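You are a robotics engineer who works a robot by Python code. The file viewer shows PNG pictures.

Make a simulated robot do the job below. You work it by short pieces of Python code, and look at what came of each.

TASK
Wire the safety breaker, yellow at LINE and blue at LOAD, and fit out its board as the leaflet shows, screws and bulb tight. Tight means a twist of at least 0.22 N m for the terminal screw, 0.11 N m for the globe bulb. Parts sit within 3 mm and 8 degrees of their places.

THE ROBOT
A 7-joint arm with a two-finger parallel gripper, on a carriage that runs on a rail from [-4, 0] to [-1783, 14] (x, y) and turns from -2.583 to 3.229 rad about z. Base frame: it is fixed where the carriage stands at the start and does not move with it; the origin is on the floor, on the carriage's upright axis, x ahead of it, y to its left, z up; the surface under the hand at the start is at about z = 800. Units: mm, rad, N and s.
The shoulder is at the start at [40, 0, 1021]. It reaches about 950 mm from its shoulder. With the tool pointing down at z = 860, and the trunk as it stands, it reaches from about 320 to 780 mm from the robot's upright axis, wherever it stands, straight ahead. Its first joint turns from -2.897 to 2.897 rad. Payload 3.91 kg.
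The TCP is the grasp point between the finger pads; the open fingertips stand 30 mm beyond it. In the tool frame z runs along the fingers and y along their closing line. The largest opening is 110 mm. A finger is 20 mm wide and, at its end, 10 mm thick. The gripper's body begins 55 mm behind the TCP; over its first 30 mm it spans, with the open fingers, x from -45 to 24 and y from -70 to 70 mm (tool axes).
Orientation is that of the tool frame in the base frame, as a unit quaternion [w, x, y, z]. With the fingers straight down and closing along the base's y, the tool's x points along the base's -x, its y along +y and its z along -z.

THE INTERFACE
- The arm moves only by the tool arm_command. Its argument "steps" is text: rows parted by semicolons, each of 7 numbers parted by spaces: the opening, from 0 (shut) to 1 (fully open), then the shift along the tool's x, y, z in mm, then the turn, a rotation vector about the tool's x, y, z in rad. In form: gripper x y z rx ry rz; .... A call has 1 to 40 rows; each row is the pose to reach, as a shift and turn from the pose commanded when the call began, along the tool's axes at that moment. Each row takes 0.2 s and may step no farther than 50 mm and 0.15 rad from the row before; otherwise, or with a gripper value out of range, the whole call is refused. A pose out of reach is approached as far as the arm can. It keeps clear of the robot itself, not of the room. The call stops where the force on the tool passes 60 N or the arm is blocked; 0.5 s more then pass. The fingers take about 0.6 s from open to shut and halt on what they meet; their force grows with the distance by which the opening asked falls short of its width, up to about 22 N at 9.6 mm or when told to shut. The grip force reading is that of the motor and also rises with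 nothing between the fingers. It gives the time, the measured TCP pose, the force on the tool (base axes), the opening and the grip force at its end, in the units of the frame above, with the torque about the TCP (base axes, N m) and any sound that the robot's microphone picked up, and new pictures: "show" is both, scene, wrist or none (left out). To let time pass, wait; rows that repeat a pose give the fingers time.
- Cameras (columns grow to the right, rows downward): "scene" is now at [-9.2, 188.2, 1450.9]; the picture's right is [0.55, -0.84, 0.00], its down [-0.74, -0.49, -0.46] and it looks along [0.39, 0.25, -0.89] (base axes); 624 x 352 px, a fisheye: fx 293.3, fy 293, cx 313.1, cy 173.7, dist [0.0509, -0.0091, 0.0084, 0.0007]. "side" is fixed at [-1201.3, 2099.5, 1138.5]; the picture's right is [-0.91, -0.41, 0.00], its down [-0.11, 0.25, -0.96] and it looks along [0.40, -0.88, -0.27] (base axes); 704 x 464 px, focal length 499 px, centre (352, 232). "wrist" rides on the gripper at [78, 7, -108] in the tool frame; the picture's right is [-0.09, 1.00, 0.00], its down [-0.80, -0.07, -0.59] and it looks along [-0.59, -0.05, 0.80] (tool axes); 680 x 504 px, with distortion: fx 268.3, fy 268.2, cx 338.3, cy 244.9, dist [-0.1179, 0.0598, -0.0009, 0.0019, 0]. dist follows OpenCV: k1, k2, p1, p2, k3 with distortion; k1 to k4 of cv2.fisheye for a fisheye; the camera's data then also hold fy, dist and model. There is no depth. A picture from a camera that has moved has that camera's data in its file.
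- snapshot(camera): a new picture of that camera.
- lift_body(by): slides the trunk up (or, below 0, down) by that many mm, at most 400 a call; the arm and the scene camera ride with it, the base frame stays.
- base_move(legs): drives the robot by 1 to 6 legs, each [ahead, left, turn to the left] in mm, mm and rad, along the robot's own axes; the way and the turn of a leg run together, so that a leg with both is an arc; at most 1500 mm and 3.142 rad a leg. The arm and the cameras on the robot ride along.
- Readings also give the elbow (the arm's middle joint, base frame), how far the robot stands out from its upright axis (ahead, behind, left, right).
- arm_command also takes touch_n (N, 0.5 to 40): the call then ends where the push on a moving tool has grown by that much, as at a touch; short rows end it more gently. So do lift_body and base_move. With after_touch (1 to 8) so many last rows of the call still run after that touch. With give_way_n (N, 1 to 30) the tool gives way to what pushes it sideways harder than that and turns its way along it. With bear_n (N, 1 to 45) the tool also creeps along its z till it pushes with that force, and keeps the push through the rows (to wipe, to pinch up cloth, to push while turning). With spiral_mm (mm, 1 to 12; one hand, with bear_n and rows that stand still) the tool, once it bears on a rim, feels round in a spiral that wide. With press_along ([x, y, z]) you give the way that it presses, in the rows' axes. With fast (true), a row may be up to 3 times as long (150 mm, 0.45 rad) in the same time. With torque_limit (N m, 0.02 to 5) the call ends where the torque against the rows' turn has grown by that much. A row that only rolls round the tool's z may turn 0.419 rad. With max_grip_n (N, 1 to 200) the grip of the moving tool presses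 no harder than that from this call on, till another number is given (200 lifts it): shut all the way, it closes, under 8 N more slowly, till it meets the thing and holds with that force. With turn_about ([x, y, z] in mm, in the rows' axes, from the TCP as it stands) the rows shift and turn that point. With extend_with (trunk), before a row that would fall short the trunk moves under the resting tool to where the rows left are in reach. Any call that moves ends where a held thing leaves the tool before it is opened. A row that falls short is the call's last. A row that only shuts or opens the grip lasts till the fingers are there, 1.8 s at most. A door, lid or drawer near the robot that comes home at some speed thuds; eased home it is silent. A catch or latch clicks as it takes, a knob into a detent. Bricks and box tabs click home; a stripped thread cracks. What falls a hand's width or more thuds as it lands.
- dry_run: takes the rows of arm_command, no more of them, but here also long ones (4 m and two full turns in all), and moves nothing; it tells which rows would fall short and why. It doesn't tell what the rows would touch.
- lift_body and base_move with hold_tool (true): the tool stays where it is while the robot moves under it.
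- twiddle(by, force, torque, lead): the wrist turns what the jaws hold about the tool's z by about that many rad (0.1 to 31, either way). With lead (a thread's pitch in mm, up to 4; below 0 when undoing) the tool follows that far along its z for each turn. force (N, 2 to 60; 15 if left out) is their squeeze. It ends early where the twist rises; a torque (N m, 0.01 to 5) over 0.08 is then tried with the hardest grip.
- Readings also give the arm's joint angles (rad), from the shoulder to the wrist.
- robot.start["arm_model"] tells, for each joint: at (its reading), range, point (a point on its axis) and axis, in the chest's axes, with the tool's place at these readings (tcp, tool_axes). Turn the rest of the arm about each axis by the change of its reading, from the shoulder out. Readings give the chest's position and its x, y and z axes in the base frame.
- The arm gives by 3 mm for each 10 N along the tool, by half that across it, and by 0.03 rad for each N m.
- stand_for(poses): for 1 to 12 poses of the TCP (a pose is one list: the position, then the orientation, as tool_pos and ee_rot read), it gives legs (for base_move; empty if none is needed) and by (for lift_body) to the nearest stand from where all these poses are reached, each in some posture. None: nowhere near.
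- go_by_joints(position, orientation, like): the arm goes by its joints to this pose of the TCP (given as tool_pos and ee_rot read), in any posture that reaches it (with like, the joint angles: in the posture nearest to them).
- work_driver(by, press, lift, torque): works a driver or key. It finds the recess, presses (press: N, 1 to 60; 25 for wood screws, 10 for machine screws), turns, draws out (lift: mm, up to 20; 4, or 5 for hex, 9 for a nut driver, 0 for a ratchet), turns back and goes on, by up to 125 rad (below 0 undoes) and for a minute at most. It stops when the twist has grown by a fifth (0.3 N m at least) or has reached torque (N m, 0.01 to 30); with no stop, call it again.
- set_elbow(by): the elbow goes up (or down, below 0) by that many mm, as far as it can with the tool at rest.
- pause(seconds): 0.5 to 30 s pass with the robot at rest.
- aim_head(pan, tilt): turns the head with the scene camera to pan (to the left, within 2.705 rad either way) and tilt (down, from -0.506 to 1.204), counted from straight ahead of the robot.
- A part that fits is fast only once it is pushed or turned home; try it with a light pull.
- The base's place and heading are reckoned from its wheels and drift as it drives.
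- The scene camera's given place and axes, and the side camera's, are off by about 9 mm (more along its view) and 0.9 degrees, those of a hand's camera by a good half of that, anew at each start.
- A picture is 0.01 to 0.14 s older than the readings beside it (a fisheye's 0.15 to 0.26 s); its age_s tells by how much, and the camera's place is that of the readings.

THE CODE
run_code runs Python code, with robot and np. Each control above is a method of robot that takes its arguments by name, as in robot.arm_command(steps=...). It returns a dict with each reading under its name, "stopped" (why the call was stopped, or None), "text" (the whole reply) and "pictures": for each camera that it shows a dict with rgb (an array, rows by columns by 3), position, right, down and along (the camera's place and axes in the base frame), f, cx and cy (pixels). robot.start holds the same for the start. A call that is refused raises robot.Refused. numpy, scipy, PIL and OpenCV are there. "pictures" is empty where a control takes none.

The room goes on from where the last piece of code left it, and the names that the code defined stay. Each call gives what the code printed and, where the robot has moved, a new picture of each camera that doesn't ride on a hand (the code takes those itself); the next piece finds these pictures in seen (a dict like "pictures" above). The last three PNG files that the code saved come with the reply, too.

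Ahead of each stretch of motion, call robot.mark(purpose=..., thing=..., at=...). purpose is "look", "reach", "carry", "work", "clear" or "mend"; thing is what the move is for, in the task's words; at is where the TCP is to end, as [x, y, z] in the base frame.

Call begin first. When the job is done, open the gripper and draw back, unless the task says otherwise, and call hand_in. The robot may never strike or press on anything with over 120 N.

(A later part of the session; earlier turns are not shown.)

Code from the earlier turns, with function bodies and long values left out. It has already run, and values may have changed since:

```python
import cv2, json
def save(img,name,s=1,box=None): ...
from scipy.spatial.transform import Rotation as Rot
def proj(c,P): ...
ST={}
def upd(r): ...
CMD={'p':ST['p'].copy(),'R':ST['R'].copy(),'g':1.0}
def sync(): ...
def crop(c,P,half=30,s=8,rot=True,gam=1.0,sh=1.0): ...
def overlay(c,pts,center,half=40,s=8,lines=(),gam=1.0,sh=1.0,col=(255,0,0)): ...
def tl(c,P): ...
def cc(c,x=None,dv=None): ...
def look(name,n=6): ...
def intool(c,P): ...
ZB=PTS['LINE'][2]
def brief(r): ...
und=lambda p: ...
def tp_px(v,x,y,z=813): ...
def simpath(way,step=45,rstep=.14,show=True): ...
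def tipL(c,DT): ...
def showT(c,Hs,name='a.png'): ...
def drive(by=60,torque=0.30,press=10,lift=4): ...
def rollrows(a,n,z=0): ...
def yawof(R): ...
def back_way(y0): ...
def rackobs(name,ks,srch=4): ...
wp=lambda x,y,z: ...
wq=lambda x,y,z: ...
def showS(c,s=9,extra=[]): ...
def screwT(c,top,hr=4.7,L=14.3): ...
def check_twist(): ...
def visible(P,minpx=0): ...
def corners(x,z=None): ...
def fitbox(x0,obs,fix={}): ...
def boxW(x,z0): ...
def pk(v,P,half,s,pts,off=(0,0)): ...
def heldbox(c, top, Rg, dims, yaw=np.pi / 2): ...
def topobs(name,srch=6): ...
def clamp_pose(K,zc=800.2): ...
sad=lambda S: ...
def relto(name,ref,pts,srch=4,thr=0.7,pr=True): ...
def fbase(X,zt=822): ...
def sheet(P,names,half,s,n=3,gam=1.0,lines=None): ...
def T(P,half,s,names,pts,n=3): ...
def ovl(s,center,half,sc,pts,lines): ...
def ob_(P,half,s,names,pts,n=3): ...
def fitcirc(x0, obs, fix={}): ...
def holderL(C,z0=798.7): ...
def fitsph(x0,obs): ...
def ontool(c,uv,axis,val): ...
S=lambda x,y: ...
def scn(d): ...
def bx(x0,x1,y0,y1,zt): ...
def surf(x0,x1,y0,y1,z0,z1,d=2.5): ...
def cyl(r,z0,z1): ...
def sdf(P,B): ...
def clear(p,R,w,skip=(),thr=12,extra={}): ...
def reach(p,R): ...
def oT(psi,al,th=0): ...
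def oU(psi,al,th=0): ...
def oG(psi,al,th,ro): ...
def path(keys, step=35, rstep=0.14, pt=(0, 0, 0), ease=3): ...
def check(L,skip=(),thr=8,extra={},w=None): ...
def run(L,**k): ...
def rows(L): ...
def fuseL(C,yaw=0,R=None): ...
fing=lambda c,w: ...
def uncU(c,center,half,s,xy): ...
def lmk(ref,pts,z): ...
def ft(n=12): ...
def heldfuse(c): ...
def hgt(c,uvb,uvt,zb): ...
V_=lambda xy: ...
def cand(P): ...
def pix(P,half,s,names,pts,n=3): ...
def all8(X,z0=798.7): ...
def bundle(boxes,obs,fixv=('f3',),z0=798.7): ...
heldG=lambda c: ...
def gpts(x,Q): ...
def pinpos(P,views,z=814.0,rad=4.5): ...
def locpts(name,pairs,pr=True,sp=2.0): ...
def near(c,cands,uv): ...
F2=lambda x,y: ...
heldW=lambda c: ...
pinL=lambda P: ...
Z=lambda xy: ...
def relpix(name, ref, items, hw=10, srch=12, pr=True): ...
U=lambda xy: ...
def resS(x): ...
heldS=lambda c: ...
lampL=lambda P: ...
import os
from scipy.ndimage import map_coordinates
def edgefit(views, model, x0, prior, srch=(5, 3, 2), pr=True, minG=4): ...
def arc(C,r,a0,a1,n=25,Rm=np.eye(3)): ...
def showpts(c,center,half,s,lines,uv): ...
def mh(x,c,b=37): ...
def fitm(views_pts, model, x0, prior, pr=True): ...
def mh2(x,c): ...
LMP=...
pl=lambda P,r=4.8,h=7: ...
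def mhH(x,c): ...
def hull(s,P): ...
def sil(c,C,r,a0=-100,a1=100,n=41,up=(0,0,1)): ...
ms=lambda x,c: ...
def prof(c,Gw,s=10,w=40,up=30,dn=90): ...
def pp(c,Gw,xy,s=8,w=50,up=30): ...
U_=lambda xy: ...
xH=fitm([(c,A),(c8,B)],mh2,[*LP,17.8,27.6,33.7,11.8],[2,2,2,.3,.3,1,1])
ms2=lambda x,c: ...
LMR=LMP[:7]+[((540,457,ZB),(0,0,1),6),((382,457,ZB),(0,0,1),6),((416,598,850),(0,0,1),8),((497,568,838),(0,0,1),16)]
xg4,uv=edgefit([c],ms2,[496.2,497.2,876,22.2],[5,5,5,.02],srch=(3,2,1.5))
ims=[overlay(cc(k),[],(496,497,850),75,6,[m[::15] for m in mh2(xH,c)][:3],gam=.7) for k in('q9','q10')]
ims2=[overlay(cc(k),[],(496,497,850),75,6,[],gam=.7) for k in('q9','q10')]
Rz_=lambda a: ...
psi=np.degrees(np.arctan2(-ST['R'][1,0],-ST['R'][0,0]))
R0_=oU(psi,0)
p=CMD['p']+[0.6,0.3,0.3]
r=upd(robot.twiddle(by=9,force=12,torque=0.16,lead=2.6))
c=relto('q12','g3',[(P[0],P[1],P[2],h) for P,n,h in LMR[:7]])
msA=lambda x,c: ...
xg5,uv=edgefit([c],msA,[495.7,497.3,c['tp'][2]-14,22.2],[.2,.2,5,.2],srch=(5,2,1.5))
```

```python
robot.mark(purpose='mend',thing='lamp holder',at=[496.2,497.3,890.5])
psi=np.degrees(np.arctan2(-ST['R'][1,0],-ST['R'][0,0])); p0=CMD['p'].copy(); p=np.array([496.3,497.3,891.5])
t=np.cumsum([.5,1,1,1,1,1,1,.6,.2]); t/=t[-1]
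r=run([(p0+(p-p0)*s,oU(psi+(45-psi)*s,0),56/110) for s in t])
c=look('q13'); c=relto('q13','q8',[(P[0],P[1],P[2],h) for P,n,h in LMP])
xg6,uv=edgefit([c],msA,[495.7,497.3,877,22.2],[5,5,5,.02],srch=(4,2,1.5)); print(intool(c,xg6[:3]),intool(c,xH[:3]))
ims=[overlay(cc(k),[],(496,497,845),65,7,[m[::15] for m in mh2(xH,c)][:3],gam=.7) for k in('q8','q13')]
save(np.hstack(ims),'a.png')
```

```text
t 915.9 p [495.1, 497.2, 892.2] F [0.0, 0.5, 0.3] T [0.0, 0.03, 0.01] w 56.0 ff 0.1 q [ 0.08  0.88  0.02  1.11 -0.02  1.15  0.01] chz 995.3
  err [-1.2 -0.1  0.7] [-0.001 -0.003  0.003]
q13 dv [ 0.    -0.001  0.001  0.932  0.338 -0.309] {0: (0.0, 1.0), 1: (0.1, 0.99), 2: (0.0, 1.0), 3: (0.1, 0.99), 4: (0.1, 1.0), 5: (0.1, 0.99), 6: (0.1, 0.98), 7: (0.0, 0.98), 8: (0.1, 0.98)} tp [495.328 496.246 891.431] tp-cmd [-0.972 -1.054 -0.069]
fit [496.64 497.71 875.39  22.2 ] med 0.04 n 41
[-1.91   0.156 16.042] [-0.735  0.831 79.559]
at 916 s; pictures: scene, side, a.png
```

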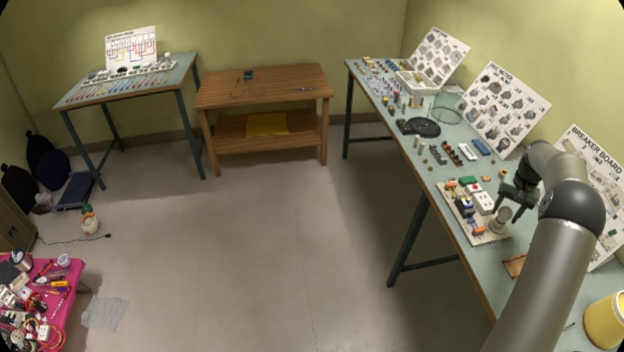

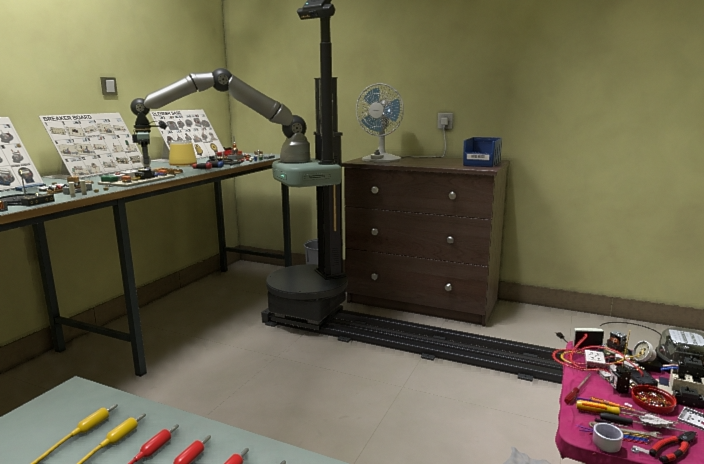

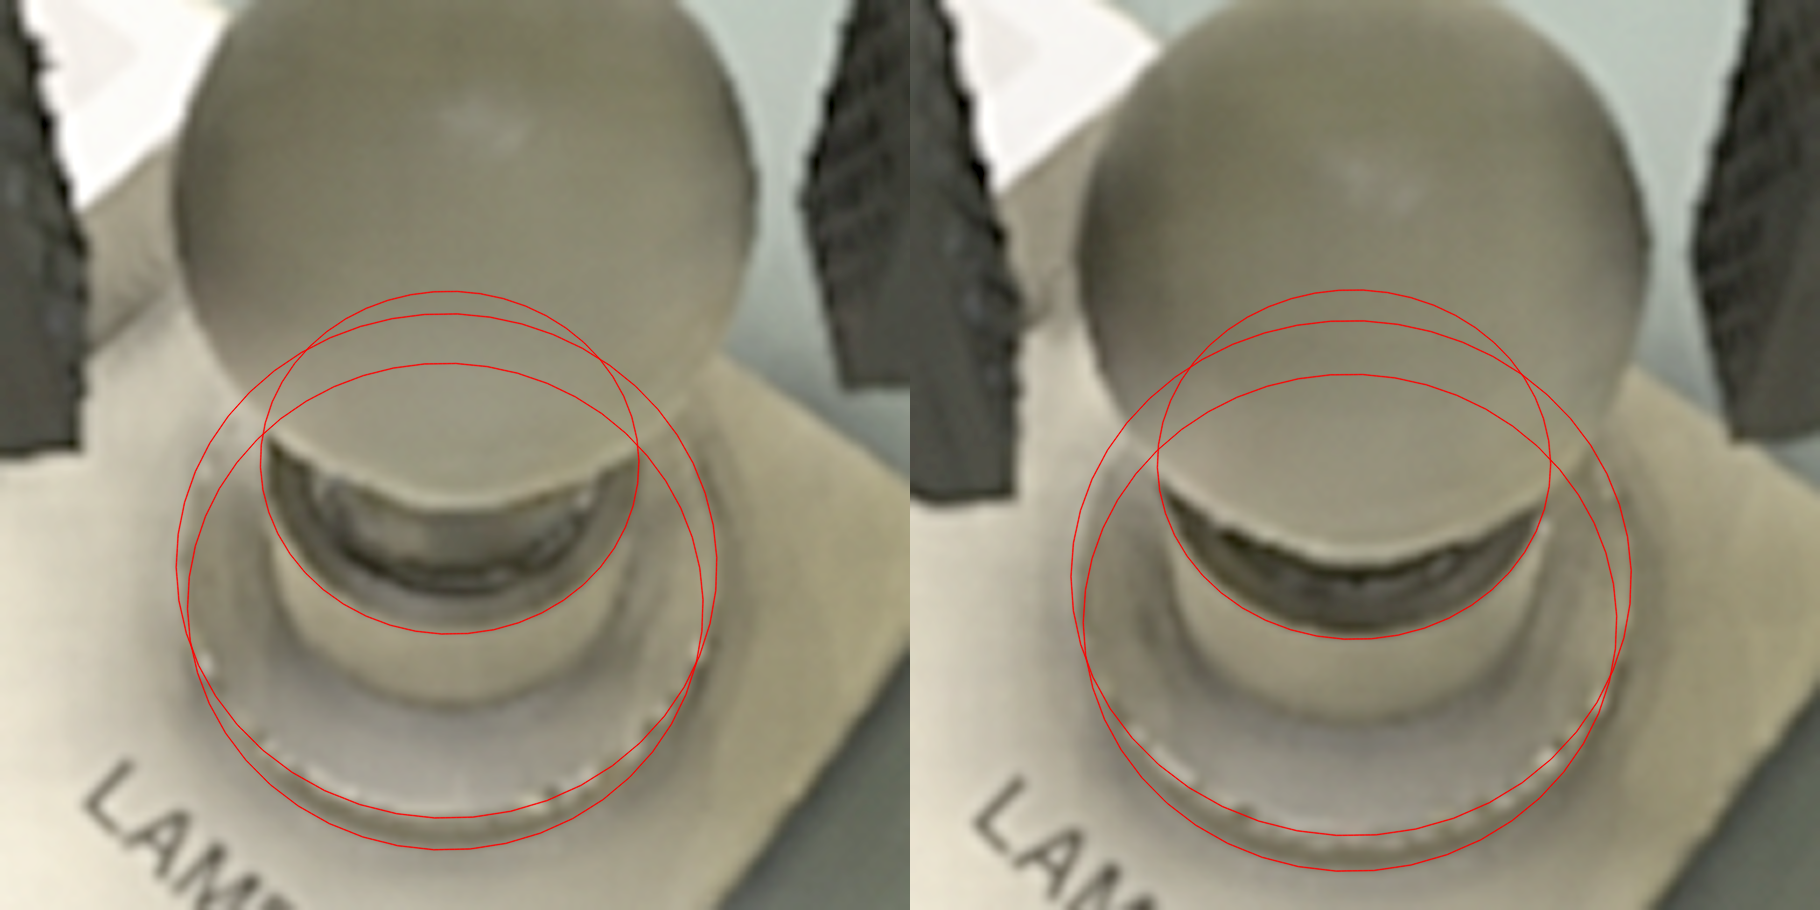

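```python
RV=oU(45,0); p=CMD['p']+[0.4,1.0,-0.5]
r=run([(p,RV,0.0)],max_grip_n=200)
r=run([(p-[0,0,z],RV,0) for z in(1,2.2,3.4,4.6,5.8,7)])
c=look('q14'); c=relto('q14','q8',[(P[0],P[1],P[2],h) for P,n,h in LMP])
xg7,uv=edgefit([c],lambda x,c:[(sil(c,x[:3],x[3],-70,70,31),0)],[495.7,497.3,877,22.2],[.3,.3,5,.2],srch=(4,2,1.5))
```

```text
t 916.8 p [495.3, 497.5, 892.2] F [-1.6, -0.3, 2.3] T [-0.05, -0.13, -0.03] w 42.6 ff 21.8 q [ 0.08  0.88  0.02  1.1  -0.03  1.16  0.01] chz 995.3
  err [-1.4 -0.8  1.2] [-0.005 -0.004  0.005]
t 918.1 p [495.3, 497.6, 892.2] F [-4.2, -3.5, 16.0] T [-0.25, -0.08, 0.03] w 42.6 ff 21.7 q [ 0.08  0.89  0.02  1.09 -0.03  1.16  0.01] chz 995.9
  err [-1.4 -0.7  8.2] [-0.007 -0.003  0.005]
q14 dv [ 0.    -0.     0.001 -0.285 -0.544 -1.349] {0: (0.0, 1.0), 1: (0.1, 0.99), 2: (0.0, 1.0), 3: (0.1, 0.99), 4: (0.1, 1.0), 5: (0.1, 0.99), 6: (0.2, 0.98), 7: (0.0, 0.98), 8: (0.2, 0.97)} tp [495.623 496.821 891.432] tp-cmd [-1.077 -1.479  7.432]
fit [495.88 496.94 877.04  22.18] med 0.04 n 30
at 918 s; pictures: scene, side
```

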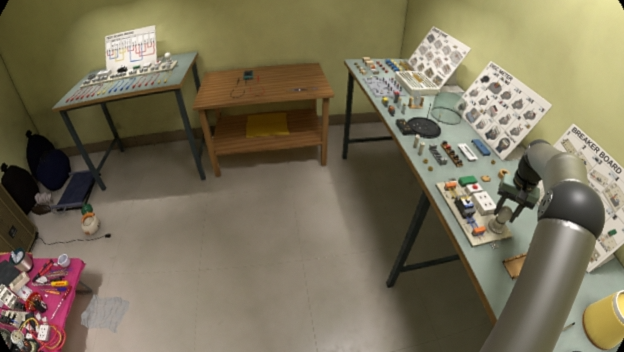

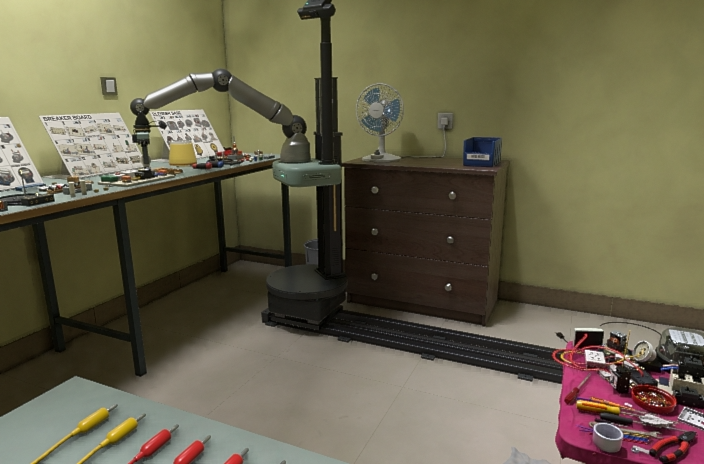

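```python
p=CMD['p']+[-0.9,-0.7,0]
r=run([(p,RV@Rz_(a),0) for a in(0.02,0.06,0.12,0.2,0.3,0.4,0.5,0.6)],torque_limit=0.15)
print('turned',Rot.from_matrix(RV.T@ST['R']).as_rotvec()); print(r['text'][-300:])
print([robot.snapshot(camera='wrist').get('torque') for i in range(6)])
```

```text
t 919.3 p [495.0, 497.6, 892.1] F [-3.3, -0.9, 2.6] T [-0.12, 0.01, -0.07] w 42.6 ff 21.6 q [ 0.07  0.88  0.01  1.11 -0.01  1.15  0.08] chz 995.6
  > stopped in row 3: the torque grew by the amount asked; the commanded pose is now the measured one
  err [0. 0. 0.] [0. 0. 0.]
turned [ 0.006 -0.004  0.069]

stands out: [747.0, 1386.0, 1590.0, 233.0]
chest position: [-0.4, -0.4, 995.6]
chest axes: [[0.6568, 0.7541, 0.0004], [-0.7541, 0.6568, -0.0001], [-0.0003, -0.0003, 1.0]]
head pan, tilt: [0.548, 0.723]
stopped in row 3: the torque grew by the amount asked; the commanded pose is now the measured one
[None, None, None, None, None, None]
at 919 s; pictures: scene, side
```

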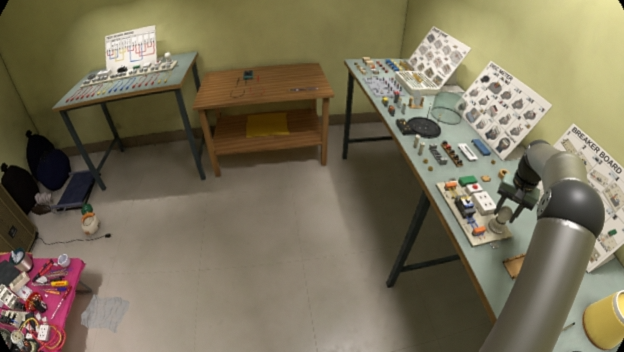

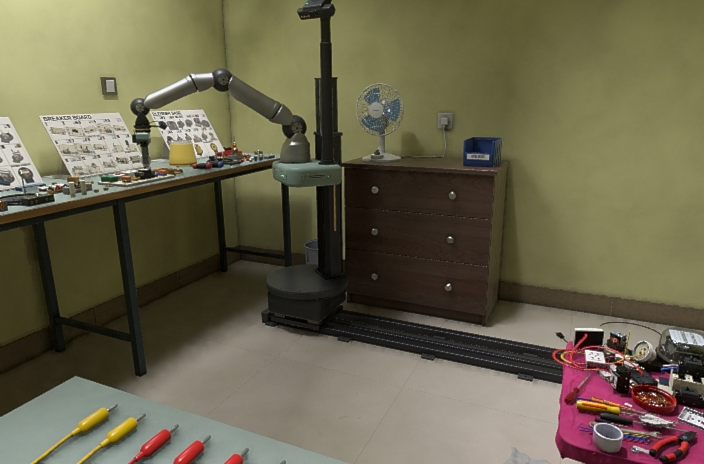

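```python
c=look('q15'); c=relto('q15','q14',[(P[0],P[1],P[2],h) for P,n,h in LMP])
p=CMD['p']+[-0.3,0,0]; R_=CMD['R'].copy()
r=run([(p+[0,0,z],R_,0) for z in(1,2,3,3,3)])
c=look('q16'); c=relto('q16','q14',[(P[0],P[1],P[2],h) for P,n,h in LMP])
```

```text
q15 dv [-0.001 -0.     0.001 -0.563 -0.955 -0.954] {0: (0.1, 0.99), 1: (0.2, 0.99), 2: (0.1, 1.0), 3: (0.2, 0.97), 4: (0.1, 1.0), 5: (0.1, 0.98), 6: (0.2, 0.98), 7: (0.1, 1.0), 8: (0.1, 0.94)} tp [495.204 496.668 891.459] tp-cmd [ 0.204 -0.932 -0.641]
t 920.4 p [494.6, 497.3, 891.5] F [-0.5, -1.9, -5.4] T [-0.17, 0.0, -0.03] w 42.6 ff 22.1 q [ 0.07  0.88  0.    1.11 -0.02  1.15  0.07] chz 995.8
  > mean force: [-0.77, -1.94, -4.2]
  err [-0.1 -0.3 -3.6] [-0.003 -0.003  0.004]
q16 dv [-0.001 -0.     0.001 -0.572 -0.996 -0.976] {0: (0.2, 0.99), 1: (0.2, 0.99), 2: (0.1, 0.99), 3: (0.2, 0.97), 4: (0.1, 1.0), 5: (0.2, 0.98), 6: (0.1, 0.97), 7: (0.1, 1.0), 8: (0.2, 0.94)} tp [495.115 496.757 891.519] tp-cmd [ 0.415 -0.843 -3.581]
at 920 s; pictures: scene, side
```

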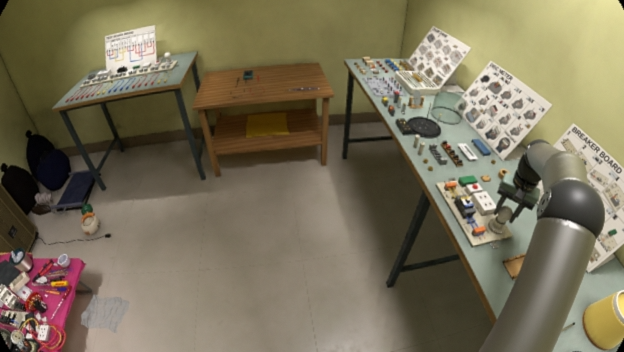

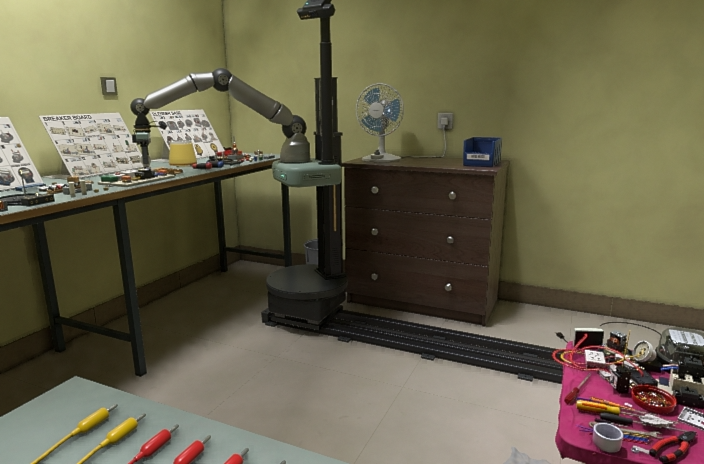

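```python
p=p+[0,-0.4,-0.5]; psi=np.degrees(np.arctan2(-R_[1,0],-R_[0,0]))
r=run([(p,R_,0),(p,R_,0)])
R1=R_.copy()
r=run([(p,R1@Rz_(a),0) for a in(0.01,0.025,0.045,0.07,0.1,0.14,0.19,0.25,0.32,0.4)],torque_limit=0.15)
print('turned',Rot.from_matrix(R1.T@ST['R']).as_rotvec())
```

```text
t 920.9 p [494.5, 497.1, 891.5] F [-0.6, -0.8, 0.1] T [-0.09, 0.02, -0.03] w 42.6 ff 22.3 q [ 0.07  0.88  0.01  1.11 -0.02  1.14  0.07] chz 996.0
  err [-0.2 -0.1 -0.1] [-0.    -0.004  0.004]
t 924.7 p [494.5, 497.4, 891.5] F [-0.5, 0.2, 0.2] T [-0.02, -0.02, -0.04] w 42.6 ff 21.8 q [ 0.04  0.88 -0.04  1.11  0.03  1.15  0.28] chz 995.8
  > stopped in row 9: the torque grew by the amount asked; the commanded pose is now the measured one
  err [0. 0. 0.] [0. 0. 0.]
turned [0.006 0.003 0.23 ]
at 925 s; pictures: scene, side
```

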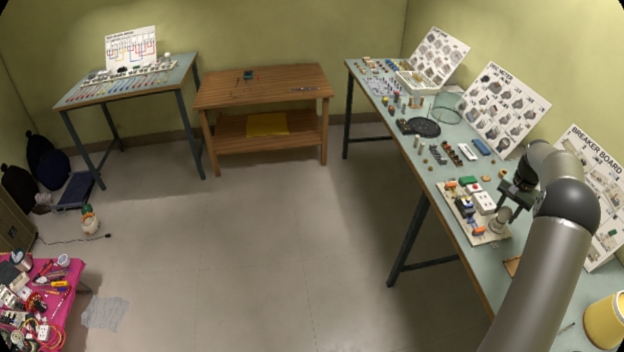

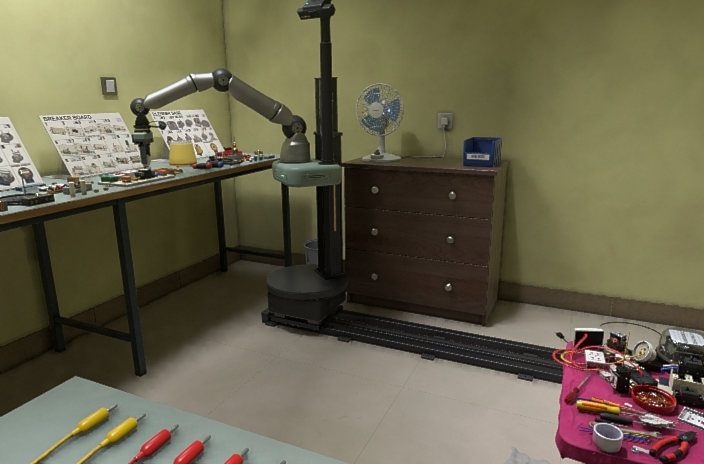

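```python
robot.mark(purpose='work',thing='globe bulb',at=[float(x) for x in CMD['p']])
p=CMD['p']+[0,0,-0.5]; R2=CMD['R'].copy(); log=[]
for i in range(1,13):
    r=run([(p,R2@Rz_(0.012*i),0)],quiet=True)
    a=Rot.from_matrix(R2.T@ST['R']).as_rotvec()[2]
    print(i,round(0.012*i,3),round(a,3),r['joint angles'][6],r['torque'],r['wrist_force'],r.get('heard'),r['clock'])
    if r['torque'][2]>=0.16 or r.get('heard') or r['stopped']: break
```

```text
1 0.012 0.006 0.291 [0.01, -0.01, 0.09] [0.0, 0.0, 1.3] None 925.1
2 0.024 0.016 0.298 [0.0, -0.01, 0.07] [-0.8, 0.2, 3.0] None 925.5
3 0.036 0.025 0.305 [0.0, 0.03, 0.14] [-2.8, 0.8, 3.1] None 926.0
4 0.048 0.035 0.318 [0.0, 0.03, 0.09] [-2.9, 0.8, 1.0] None 926.4
5 0.06 0.053 0.333 [-0.06, 0.0, 0.13] [-1.6, -0.7, 2.8] None 926.9
6 0.072 0.059 0.337 [-0.02, 0.05, 0.08] [-2.6, -0.4, 2.6] None 927.2
7 0.084 0.074 0.353 [0.01, 0.02, 0.04] [-0.6, -0.2, 2.2] None 927.6
8 0.096 0.09 0.367 [-0.08, 0.01, 0.07] [-2.3, -0.9, 3.0] None 928.0
9 0.108 0.104 0.379 [-0.13, 0.0, 0.04] [-0.7, -2.3, 3.3] None 928.6
10 0.12 0.112 0.386 [-0.01, -0.01, 0.06] [0.0, -0.7, 3.3] None 929.0
11 0.132 0.125 0.398 [-0.13, 0.03, 0.09] [0.2, -2.2, 3.3] None 929.5
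12 0.144 0.139 0.408 [-0.06, -0.03, 0.02] [-0.3, 0.3, 2.8] None 930.0
at 930 s; pictures: scene, side
```

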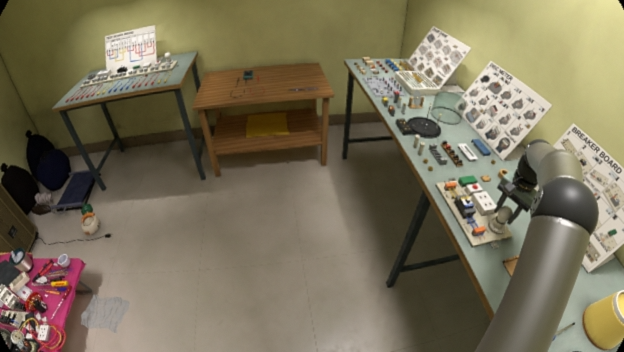

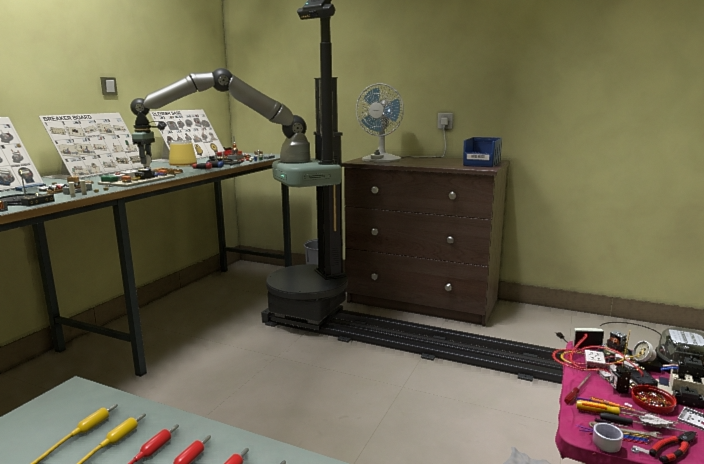

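```python
c=look('q17',n=30); c=relto('q17','q14',[(P[0],P[1],P[2],h) for P,n,h in LMP])
def enh(c,P,half,s,sig=4,g=8):
    im=c['rgb'].astype(np.float32).mean(2); hp=cv2.GaussianBlur(im,(0,0),.7)-cv2.GaussianBlur(im,(0,0),sig)
    d=dict(c); d['rgb']=np.dstack([np.clip(128+g*hp,0,255).astype(np.uint8)]*3); return crop(d,P,half,s,sh=0)
ims=[enh(cc(k),(496,497,850),72,5,g=16) for k in('q8','q13','q14','q15','q16','q17')]
save(np.vstack([np.hstack(ims[:3]),np.hstack(ims[3:])]),'a.png')
ims=[enh(cc(k),P,72,5,g=16) for k,P in(('q7',(496,497,850)),('p8',(496,497,830)),('f1',(685,497,820)),('q2',(691,709,850)),('j1',(691,709,850)),('q10',(496,497,850)))]
save(np.vstack([np.hstack(ims[:3]),np.hstack(ims[3:])]),'b.png')
```

```text
q17 dv [-0.001 -0.     0.004 -1.122 -0.93  -0.884] {0: (0.2, 0.99), 1: (0.2, 0.99), 2: (0.1, 0.99), 4: (0.1, 0.99), 5: (0.1, 0.98), 6: (0.2, 0.98), 7: (0.8, 0.97)} tp [494.891 497.072 891.445] tp-cmd [ 0.391 -0.328  0.445]
at 930 s; pictures: none, as the robot has not moved
```

View a.png

```text
The path a.png is not an absolute path, it should start with `/`. Maybe you meant /a.png?
```

```python
print(os.getcwd())
ims=[enh(cc(k),(496,497,850),72,4,g=16) for k in('q8','q13','q14','q15','q16','q17')]
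save(np.vstack([np.hstack(ims[:3]),np.hstack(ims[3:])]),'c.png')
ims=[enh(cc(k),P,72,4,g=16) for k,P in(('q7',(496,497,850)),('p8',(496,497,830)),('f1',(685,497,820)),('q2',(691,709,850)),('j1',(691,709,850)),('q10',(496,497,850)))]
save(np.vstack([np.hstack(ims[:3]),np.hstack(ims[3:])]),'s.png')
```

```text
/workdir/runs/start0
at 930 s; pictures: c.png, s.png
```

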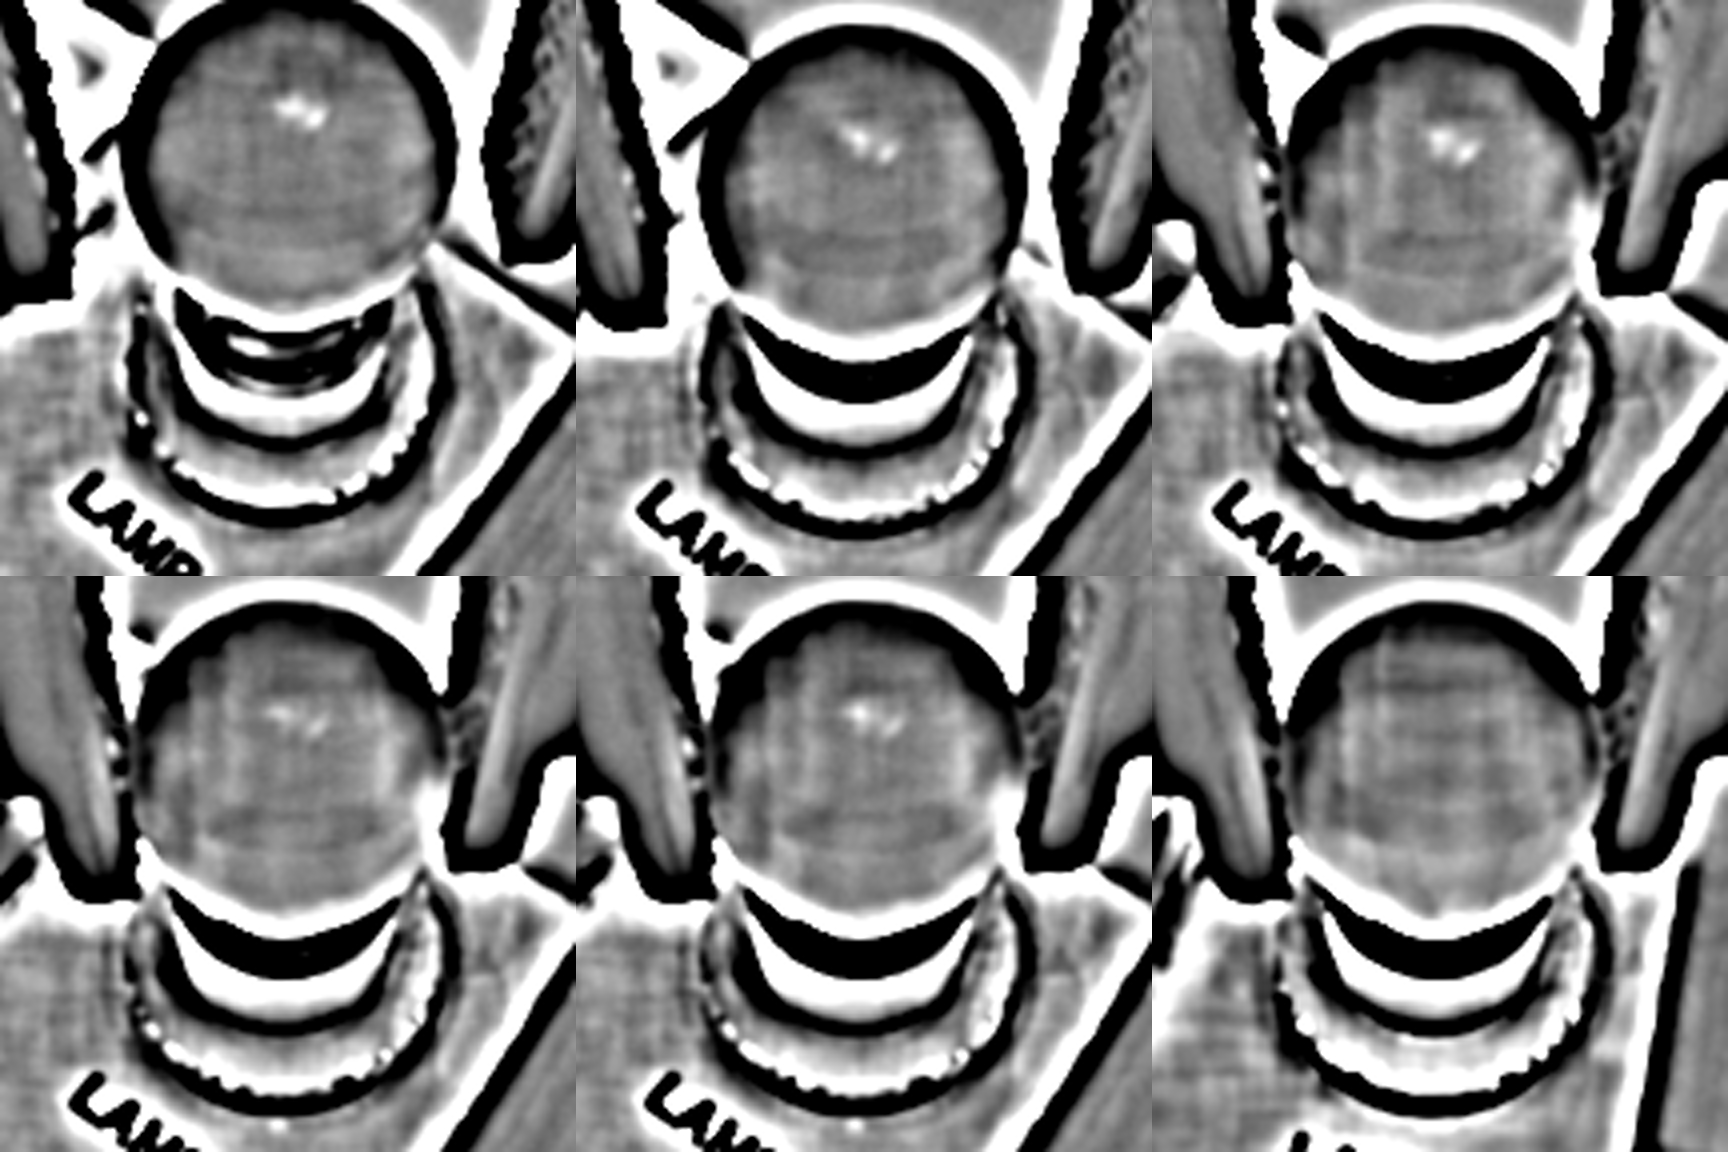

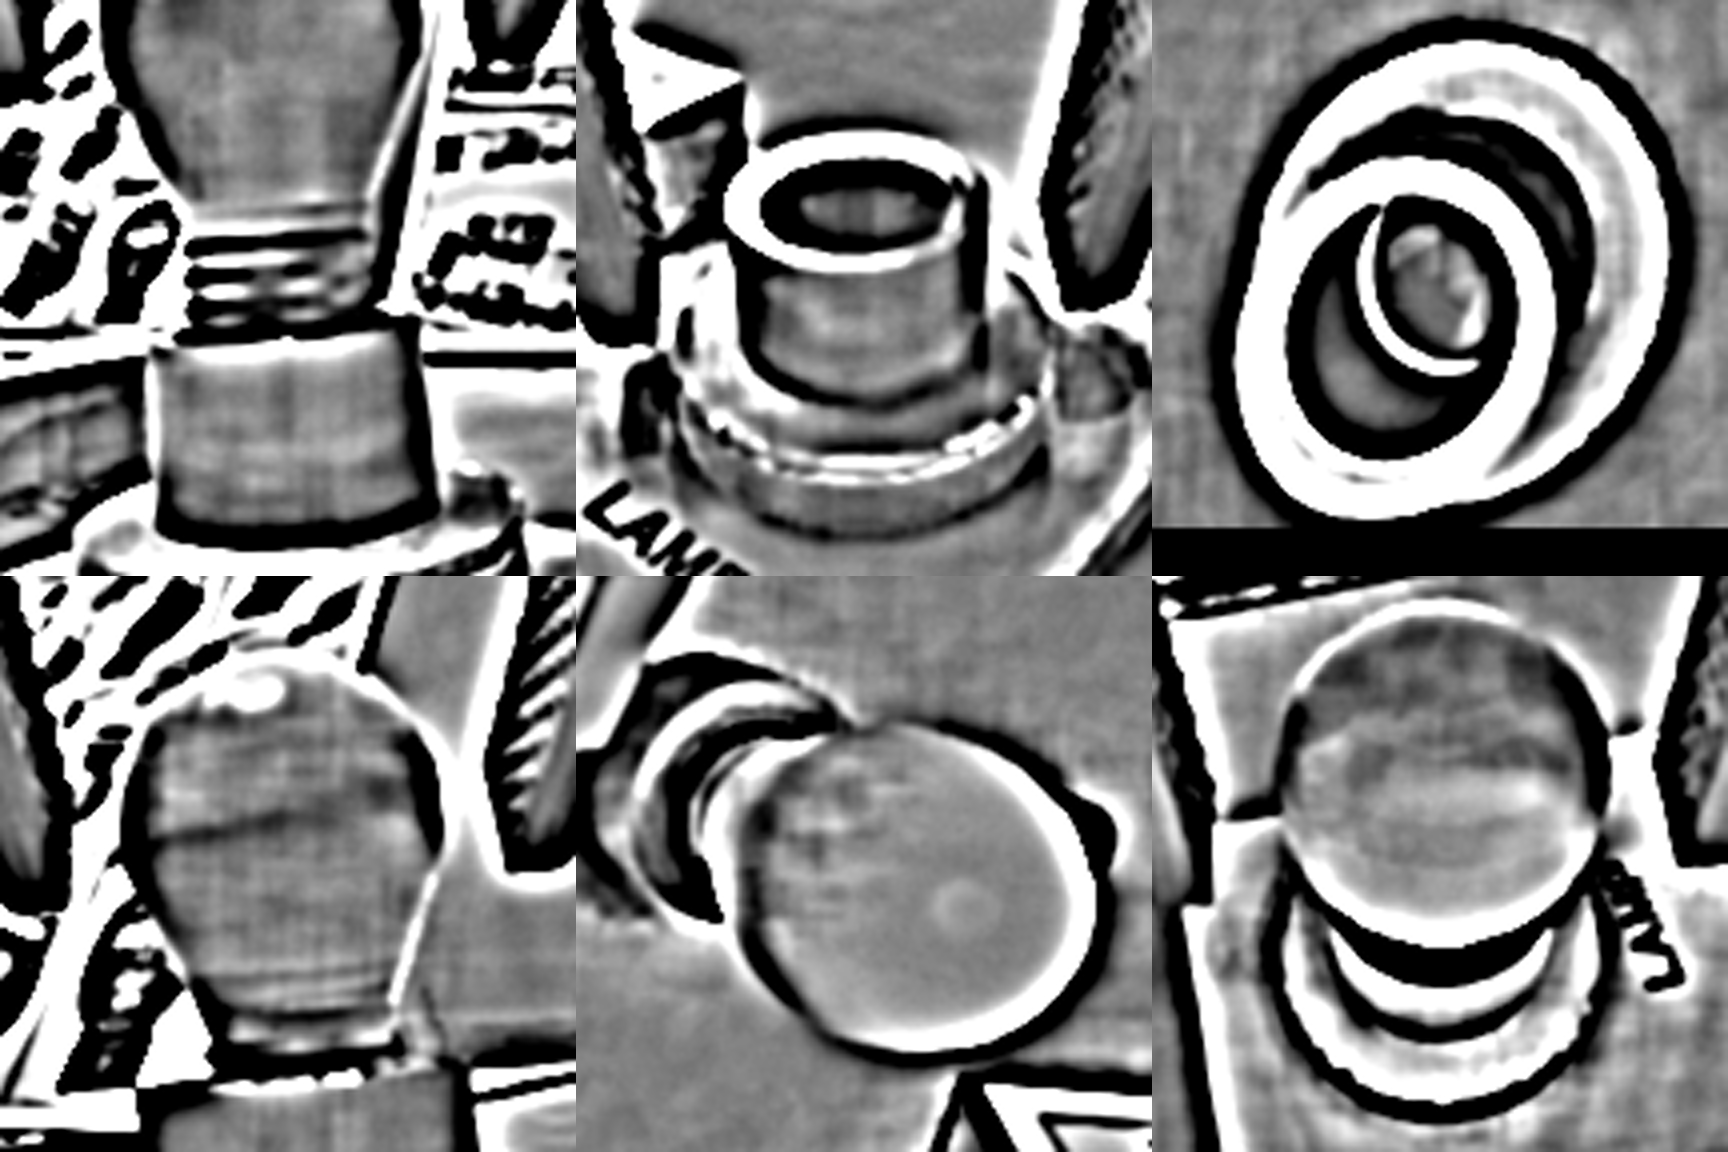

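```python
def radprof(c,C,z,r0,r1,span=35):
    b=np.degrees(np.arctan2(*(c['position'][:2]-C[:2])[::-1])); rs=np.arange(r0,r1,.1); g=c['rgb'].astype(np.float32).mean(2)
    o=[]
    for r_ in rs:
        uv=proj(c,arc((C[0],C[1],z),r_,b-span,b+span,61)); o.append(map_coordinates(g,[uv[:,1],uv[:,0]],order=3).mean())
    return rs,np.array(o),b
import matplotlib
matplotlib.use('Agg'); import matplotlib.pyplot as plt
c=relto('q11','q10',[(P[0],P[1],P[2],h) for P,n,h in LMR[:7]])
c=relto('q12','q10',[(P[0],P[1],P[2],h) for P,n,h in [LMR[i] for i in(0,2,3,4,7)]]+[(510,566,838,8),(486,566,838,8)])
fig,ax=plt.subplots(2,1,figsize=(14,11))
for k in('q8','q9','q10','q12','q13','q14','q16','q17'):
    c=cc(k); rs,o,b=radprof(c,xH[:2],823.3,0,40); print(k,round(b),c['position'].round(1))
    ax[0].plot(rs,o/o[220],label=k); d=np.gradient(o)/o[220]; ax[1].plot(rs,d,label=k)
ax[0].legend(); ax[0].grid(); ax[1].grid(); fig.savefig('w.png')
```

```text
Traceback (most recent call last):
  File "code261", line 7, in <module>
    import matplotlib
ModuleNotFoundError: No module named 'matplotlib'
at 930 s; pictures: none, as the robot has not moved
```

```python
c=relto('q11','q10',[(P[0],P[1],P[2],h) for P,n,h in LMR[:7]])
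c=relto('q12','q10',[(P[0],P[1],P[2],h) for P,n,h in [LMR[i] for i in(0,2,3,4,7)]]+[(510,566,838,8),(486,566,838,8)])
def pk(rs,d,a,b):
    m=(rs>a)&(rs<b); x,y=rs[m],d[m]; w=np.clip(y-.5*y.max(),0,None); return round(float(w@x/w.sum()),2)
for k in('q8','q9','q10','q11','q12','q13','q14','q15','q16','q17'):
    c=cc(k); rs,o,b=radprof(c,xH[:2],823.3,5,40); d=np.gradient(o)
    rs2,o2,_=radprof(c,xH[:2],845,10,25); d2=np.gradient(o2)
    print(k,round(b),'top rim',pk(rs2,d2,16.3,20),'foot',pk(rs,-d,15.5,18.5),'base edge',pk(rs,-d,26,30),'base bottom',pk(rs,d,30,35), 'tan',round(np.hypot(*(c['position'][:2]-xH[:2]))/(c['position'][2]-823),2))
```

```text
q11 dv [ 0.    -0.     0.    -0.243 -1.186 -0.494] {2: (0.2, 0.89), 4: (0.2, 0.9)} tp [495.597 497.015 890.487] tp-cmd [ 0.397 -1.385 -0.975]
q12 dv [-0.    -0.001  0.004  0.339 -0.632 -0.402] {0: (0.1, 0.96), 1: (0.1, 0.97), 2: (0.2, 0.98), 3: (0.1, 0.98), 5: (0.1, 1.0), 6: (0.1, 1.0)} tp [496.649 496.569 890.781] tp-cmd [ 0.349 -1.231 -0.519]
q8 -142 top rim 17.43 foot 16.2 base edge 28.16 base bottom 30.69 tan 0.43
q9 -154 top rim 17.54 foot 16.22 base edge 28.09 base bottom 30.78 tan 0.44
q10 75 top rim 17.98 foot 16.57 base edge 28.41 base bottom 31.21 tan 0.46
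q11 40 top rim 17.46 foot 16.23 base edge 28.16 base bottom 31.06 tan 0.46
q12 62 top rim 18.16 foot 16.6 base edge 28.51 base bottom 31.25 tan 0.45
q13 -141 top rim 17.47 foot 16.3 base edge 28.74 base bottom 31.1 tan 0.47
q14 -141 top rim 17.17 foot 16.14 base edge 28.15 base bottom 30.88 tan 0.46
q15 -146 top rim 17.31 foot 16.24 base edge 28.04 base bottom 31.06 tan 0.47
q16 -146 top rim 17.32 foot 16.23 base edge 28.12 base bottom 31.08 tan 0.47
q17 -167 top rim 17.29 foot 16.1 base edge 27.92 base bottom 31.0 tan 0.47
at 930 s; pictures: none, as the robot has not moved
```

```python
R3=CMD['R'].copy(); p3_=CMD['p'].copy(); p=p3_+[-0.5,-0.6,-6]
r=run([(p3_+(p-p3_)*s,R3,0) for s in(.35,.7,1)])
tz=[]
for i in range(1,15):
    r=run([(p,R3@Rz_(0.012*i),0)],quiet=True); tz.append(r['torque'][2])
    a=Rot.from_matrix(R3.T@ST['R']).as_rotvec()[2]
    print(i,round(0.012*i,3),round(a,3),r['joint angles'][6],r['torque'],r['wrist_force'],r.get('heard'),r['clock'])
    if tz[-1]>=0.22 or (len(tz)>1 and min(tz[-2:])>=0.17) or 'heard' in r['text'] or r['stopped']: break
```

```text
t 930.8 p [494.1, 497.4, 891.4] F [-0.3, -1.3, 13.8] T [-0.1, -0.19, 0.01] w 42.6 ff 22.1 q [ 0.03  0.88 -0.08  1.11  0.05  1.15  0.41] chz 996.1
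  err [0.1 0.6 6.4] [ 0.002 -0.005  0.003]
1 0.012 0.001 0.419 [-0.17, -0.22, 0.16] [-1.5, -1.3, 14.4] None 931.1
2 0.024 0.011 0.428 [-0.15, -0.18, 0.12] [-1.9, -0.5, 14.1] None 931.5
3 0.036 0.025 0.44 [-0.12, -0.14, 0.16] [-0.9, -1.3, 11.7] None 931.9
4 0.048 0.037 0.452 [-0.16, -0.14, 0.17] [-1.1, 0.3, 11.1] None 932.2
5 0.06 0.047 0.463 [-0.12, -0.15, 0.14] [-1.8, -1.2, 11.7] None 932.5
6 0.072 0.062 0.473 [-0.21, -0.16, 0.16] [-0.7, -0.8, 13.2] None 932.9
7 0.084 0.074 0.485 [-0.22, -0.14, 0.15] [-2.1, -1.2, 13.8] None 933.4
8 0.096 0.084 0.494 [-0.17, -0.13, 0.14] [-2.8, -1.0, 13.6] None 933.7
9 0.108 0.094 0.506 [-0.17, -0.16, 0.15] [-2.2, -1.7, 12.9] None 934.0
10 0.12 0.106 0.515 [-0.16, -0.13, 0.2] [-0.9, 0.9, 13.9] None 934.3
11 0.132 0.118 0.524 [-0.19, -0.07, 0.19] [-3.0, -0.7, 13.7] None 934.6
at 935 s; pictures: scene, side
```

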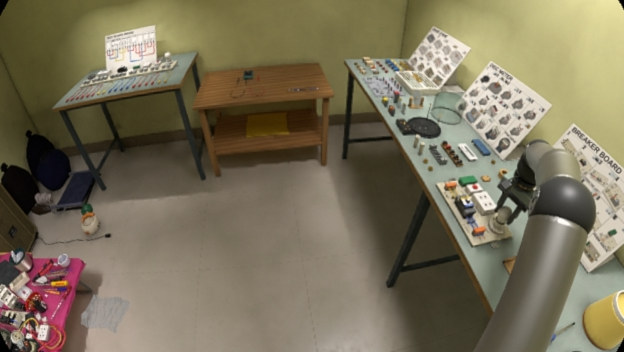

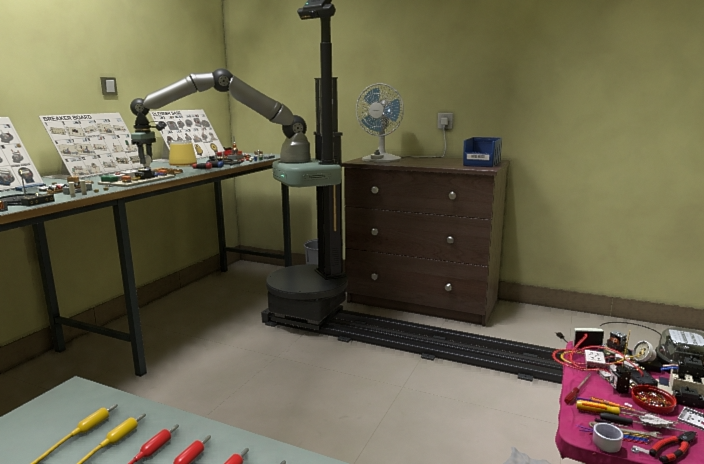

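```python
c=look('q18',n=12); c=relto('q18','q14',[(P[0],P[1],P[2],h) for P,n,h in LMP])
R4=CMD['R'].copy(); p=CMD['p'].copy()
r=run([(p,R4@Rz_(a),0) for a in(0.03,0.08,0.15,0.23,0.31,0.39,0.47,0.55,0.63,0.71,0.77,0.8)],torque_limit=0.09)
print('turned',Rot.from_matrix(R4.T@ST['R']).as_rotvec())
c=look('q19',n=12); c=relto('q19','q14',[(P[0],P[1],P[2],h) for P,n,h in LMP])
def toprim(k):
    c=cc(k); C=tl(c,[0,0,46.4]); rs,o,b=radprof(c,C[:2],C[2],10,25); rs2,o2,b=radprof(c,C[:2],C[2]-21.7,10,40)
    return pk(rs,np.gradient(o),16,20),pk(rs2,-np.gradient(o2),26,30)
for k in('q14','q16','q17','q18','q19'): print(k,toprim(k),cc(k)['tp'])
```

```text
q18 dv [-0.001 -0.001  0.005 -0.253 -0.233 -0.863] {0: (0.2, 0.99), 1: (0.3, 0.99), 4: (0.3, 0.99), 5: (0.0, 0.98), 6: (0.2, 0.98), 7: (1.4, 0.93)} tp [494.487 497.453 890.966] tp-cmd [0.487 0.653 5.966]
t 937.2 p [494.7, 498.8, 891.7] F [-2.1, 0.6, 14.0] T [-0.12, 0.13, 0.1] w 42.6 ff 21.8 q [-0.07  0.9  -0.27  1.1   0.22  1.17  1.25] chz 995.9
  err [0.7 2.  6.7] [-0.     0.     0.011]
turned [0.    0.    0.789]
q19 dv [-0.001 -0.     0.005  0.744 -0.882 -1.63 ] {0: (0.1, 0.99), 1: (0.2, 0.99), 5: (0.2, 0.95), 6: (0.3, 0.95)} tp [494.622 497.871 890.366] tp-cmd [0.622 1.071 5.366]
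q14 (16.79, 27.8) [495.623 496.821 891.432]
q16 (16.89, 27.79) [495.115 496.757 891.519]
q17 (16.94, 27.62) [494.891 497.072 891.445]
q18 (16.83, 27.47) [494.487 497.453 890.966]
q19 (16.98, 27.63) [494.622 497.871 890.366]
at 937 s; pictures: scene, side
```

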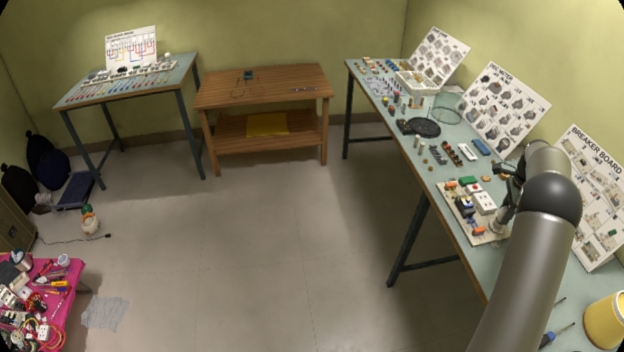

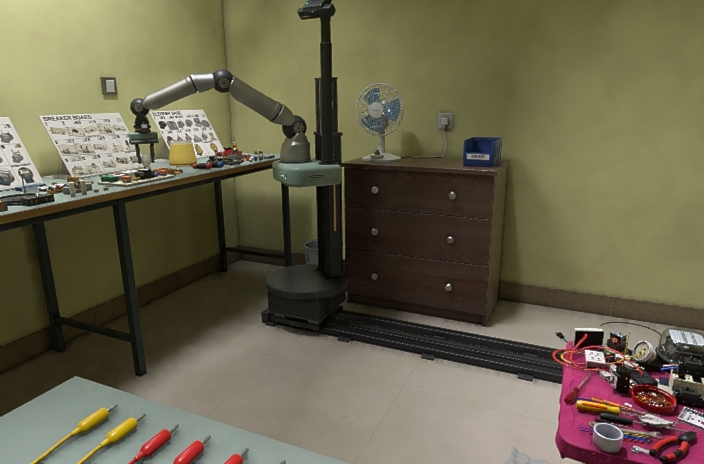

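```python
robot.mark(purpose='mend',thing='globe bulb',at=[float(x) for x in ST['p']])
R5=CMD['R'].copy(); p0=CMD['p'].copy(); p=p0+[-0.3,0,-2.5]
r=run([(p,R5,0)]); a0=0
for a in(0.04,0.1,0.25,0.5,0.8,1.2):
    n=max(1,int(np.ceil((a-a0-0.015)/0.1)))
    r=run([(p,R5@Rz_(-x),0) for x in list(np.linspace(a0,a-0.015,n+1)[1:])+[a-0.005,a]],quiet=True); a0=a
    print(a,round(Rot.from_matrix(R5.T@ST['R']).as_rotvec()[2],3),r['tool_pos'],r['torque'],r['wrist_force'],r.get('heard'),r['clock'])
    if 'heard' in r['text'] or r['stopped']: print(r['text'][-200:]); break
c=look('q20',n=12); c=relto('q20','q14',[(P[0],P[1],P[2],h) for P,n,h in LMP]); print(toprim('q20'))
```

```text
t 937.5 p [494.7, 498.8, 891.7] F [-1.8, 2.1, 17.9] T [-0.17, 0.1, 0.11] w 42.6 ff 21.8 q [-0.07  0.9  -0.27  1.1   0.22  1.17  1.25] chz 996.0
  err [1.  2.  9.2] [-0.     0.     0.009]
0.04 -0.03 [494.6, 498.8, 891.6] [-0.2, 0.17, -0.18] [-2.7, 2.2, 18.2] None 938.4
0.1 -0.095 [494.7, 498.8, 891.6] [-0.19, 0.04, -0.2] [-1.1, 3.1, 16.7] None 939.2
0.25 -0.242 [494.5, 498.7, 891.6] [-0.23, 0.17, -0.19] [-1.3, 2.7, 16.9] None 940.0
0.5 -0.495 [494.7, 498.7, 891.7] [-0.24, -0.06, -0.11] [-1.9, -0.2, 19.0] None 941.2
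0.8 -0.798 [494.6, 498.3, 891.8] [-0.23, -0.07, -0.06] [-1.7, -2.2, 18.8] None 942.3
1.2 -1.203 [493.8, 496.7, 892.3] [-0.21, -0.08, -0.07] [-2.2, -0.1, 19.0] None 943.7
q20 dv [-0.001 -0.001  0.    -0.049 -1.14  -0.876] {0: (0.2, 0.99), 1: (0.3, 0.99), 2: (0.2, 0.99), 3: (0.4, 0.87), 4: (0.1, 1.0), 5: (0.1, 0.98), 6: (0.2, 0.99), 7: (0.2, 0.98), 8: (0.2, 0.98)} tp [494.385 496.642 891.578] tp-cmd [ 0.685 -0.158  9.078]
(17.0, 27.78)
at 944 s; pictures: scene, side
```

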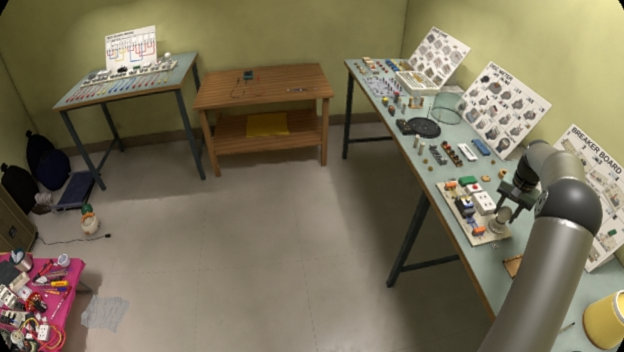

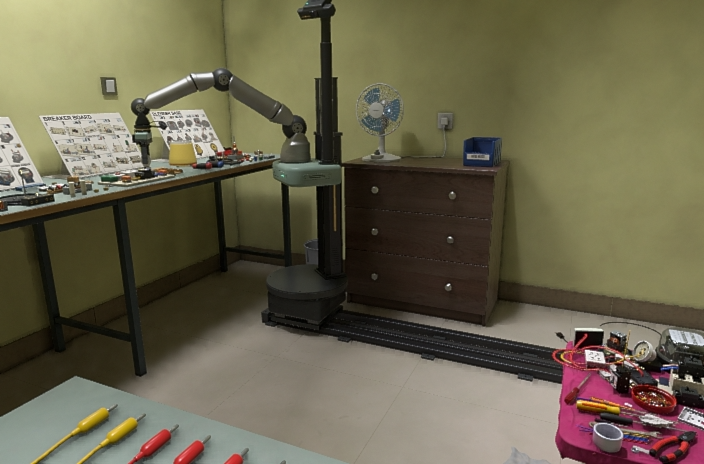

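```python
robot.mark(purpose='mend',thing='lamp holder',at=[494.3,496.7,893])
R6=Rot.from_rotvec([-0.003,-0.001,0]).as_matrix()@CMD['R']; pz=np.array([CMD['p'][0]+0.2,CMD['p'][1],891.8])
r=run([(pz+[0,0,z],R6,0) for z in(-5,-2,0)])
for z in(2.5,4,5.5,7,8.5):
    r=run([(pz+[0,0,z-.7],R6,0),(pz+[0,0,z],R6,0)],quiet=True)
    print(z,r['tool_pos'],r['torque'],r['wrist_force'],r.get('heard'),r['clock'])
    if 'heard' in r['text'] or r['stopped'] or r['tool_pos'][2]>893.8: print(r['text'][-200:]); break
c=look('q21',n=8); c=relto('q21','q14',[(P[0],P[1],P[2],h) for P,n,h in LMP]); print(toprim('q21'))
```

```text
t 944.5 p [493.8, 496.9, 892.3] F [0.5, 0.1, -0.1] T [0.04, -0.01, -0.01] w 42.6 ff 22.3 q [ 0.06  0.88 -0.02  1.11  0.    1.16  0.17] chz 995.7
  err [-0.1  0.1  0.5] [-0.    -0.001  0.003]
2.5 [493.9, 496.9, 892.4] [0.02, 0.0, 0.02] [0.8, 0.2, -4.3] None 945.0
4 [493.9, 497.0, 892.4] [-0.02, 0.03, 0.03] [0.0, -0.8, -10.1] None 945.6
5.5 [495.6, 497.2, 893.6] [-0.02, 0.06, -0.01] [-1.1, -1.4, -10.4] None 946.4
7 [494.7, 498.6, 895.3] [-0.03, 0.07, 0.02] [-1.1, -1.0, -10.2] None 947.0
.859]
stands out: [748.0, 1386.0, 1590.0, 233.0]
chest position: [1.2, 1.1, 995.4]
chest axes: [[0.6568, 0.7541, -0.0005], [-0.7541, 0.6568, 0.0], [0.0004, 0.0004, 1.0]]
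head pan, tilt: [0.548, 0.721]
q21 dv [-0.001 -0.     0.001 -0.449  0.392 -0.902] {0: (0.2, 0.99), 1: (0.2, 0.99), 2: (0.1, 0.99), 3: (0.4, 0.87), 4: (0.1, 1.0), 5: (0.0, 0.98), 6: (0.2, 0.98), 7: (0.3, 0.98), 8: (0.1, 0.98)} tp [494.807 496.973 894.244] tp-cmd [ 0.907  0.173 -4.556]
(16.8, 27.73)
at 947 s; pictures: scene, side
```

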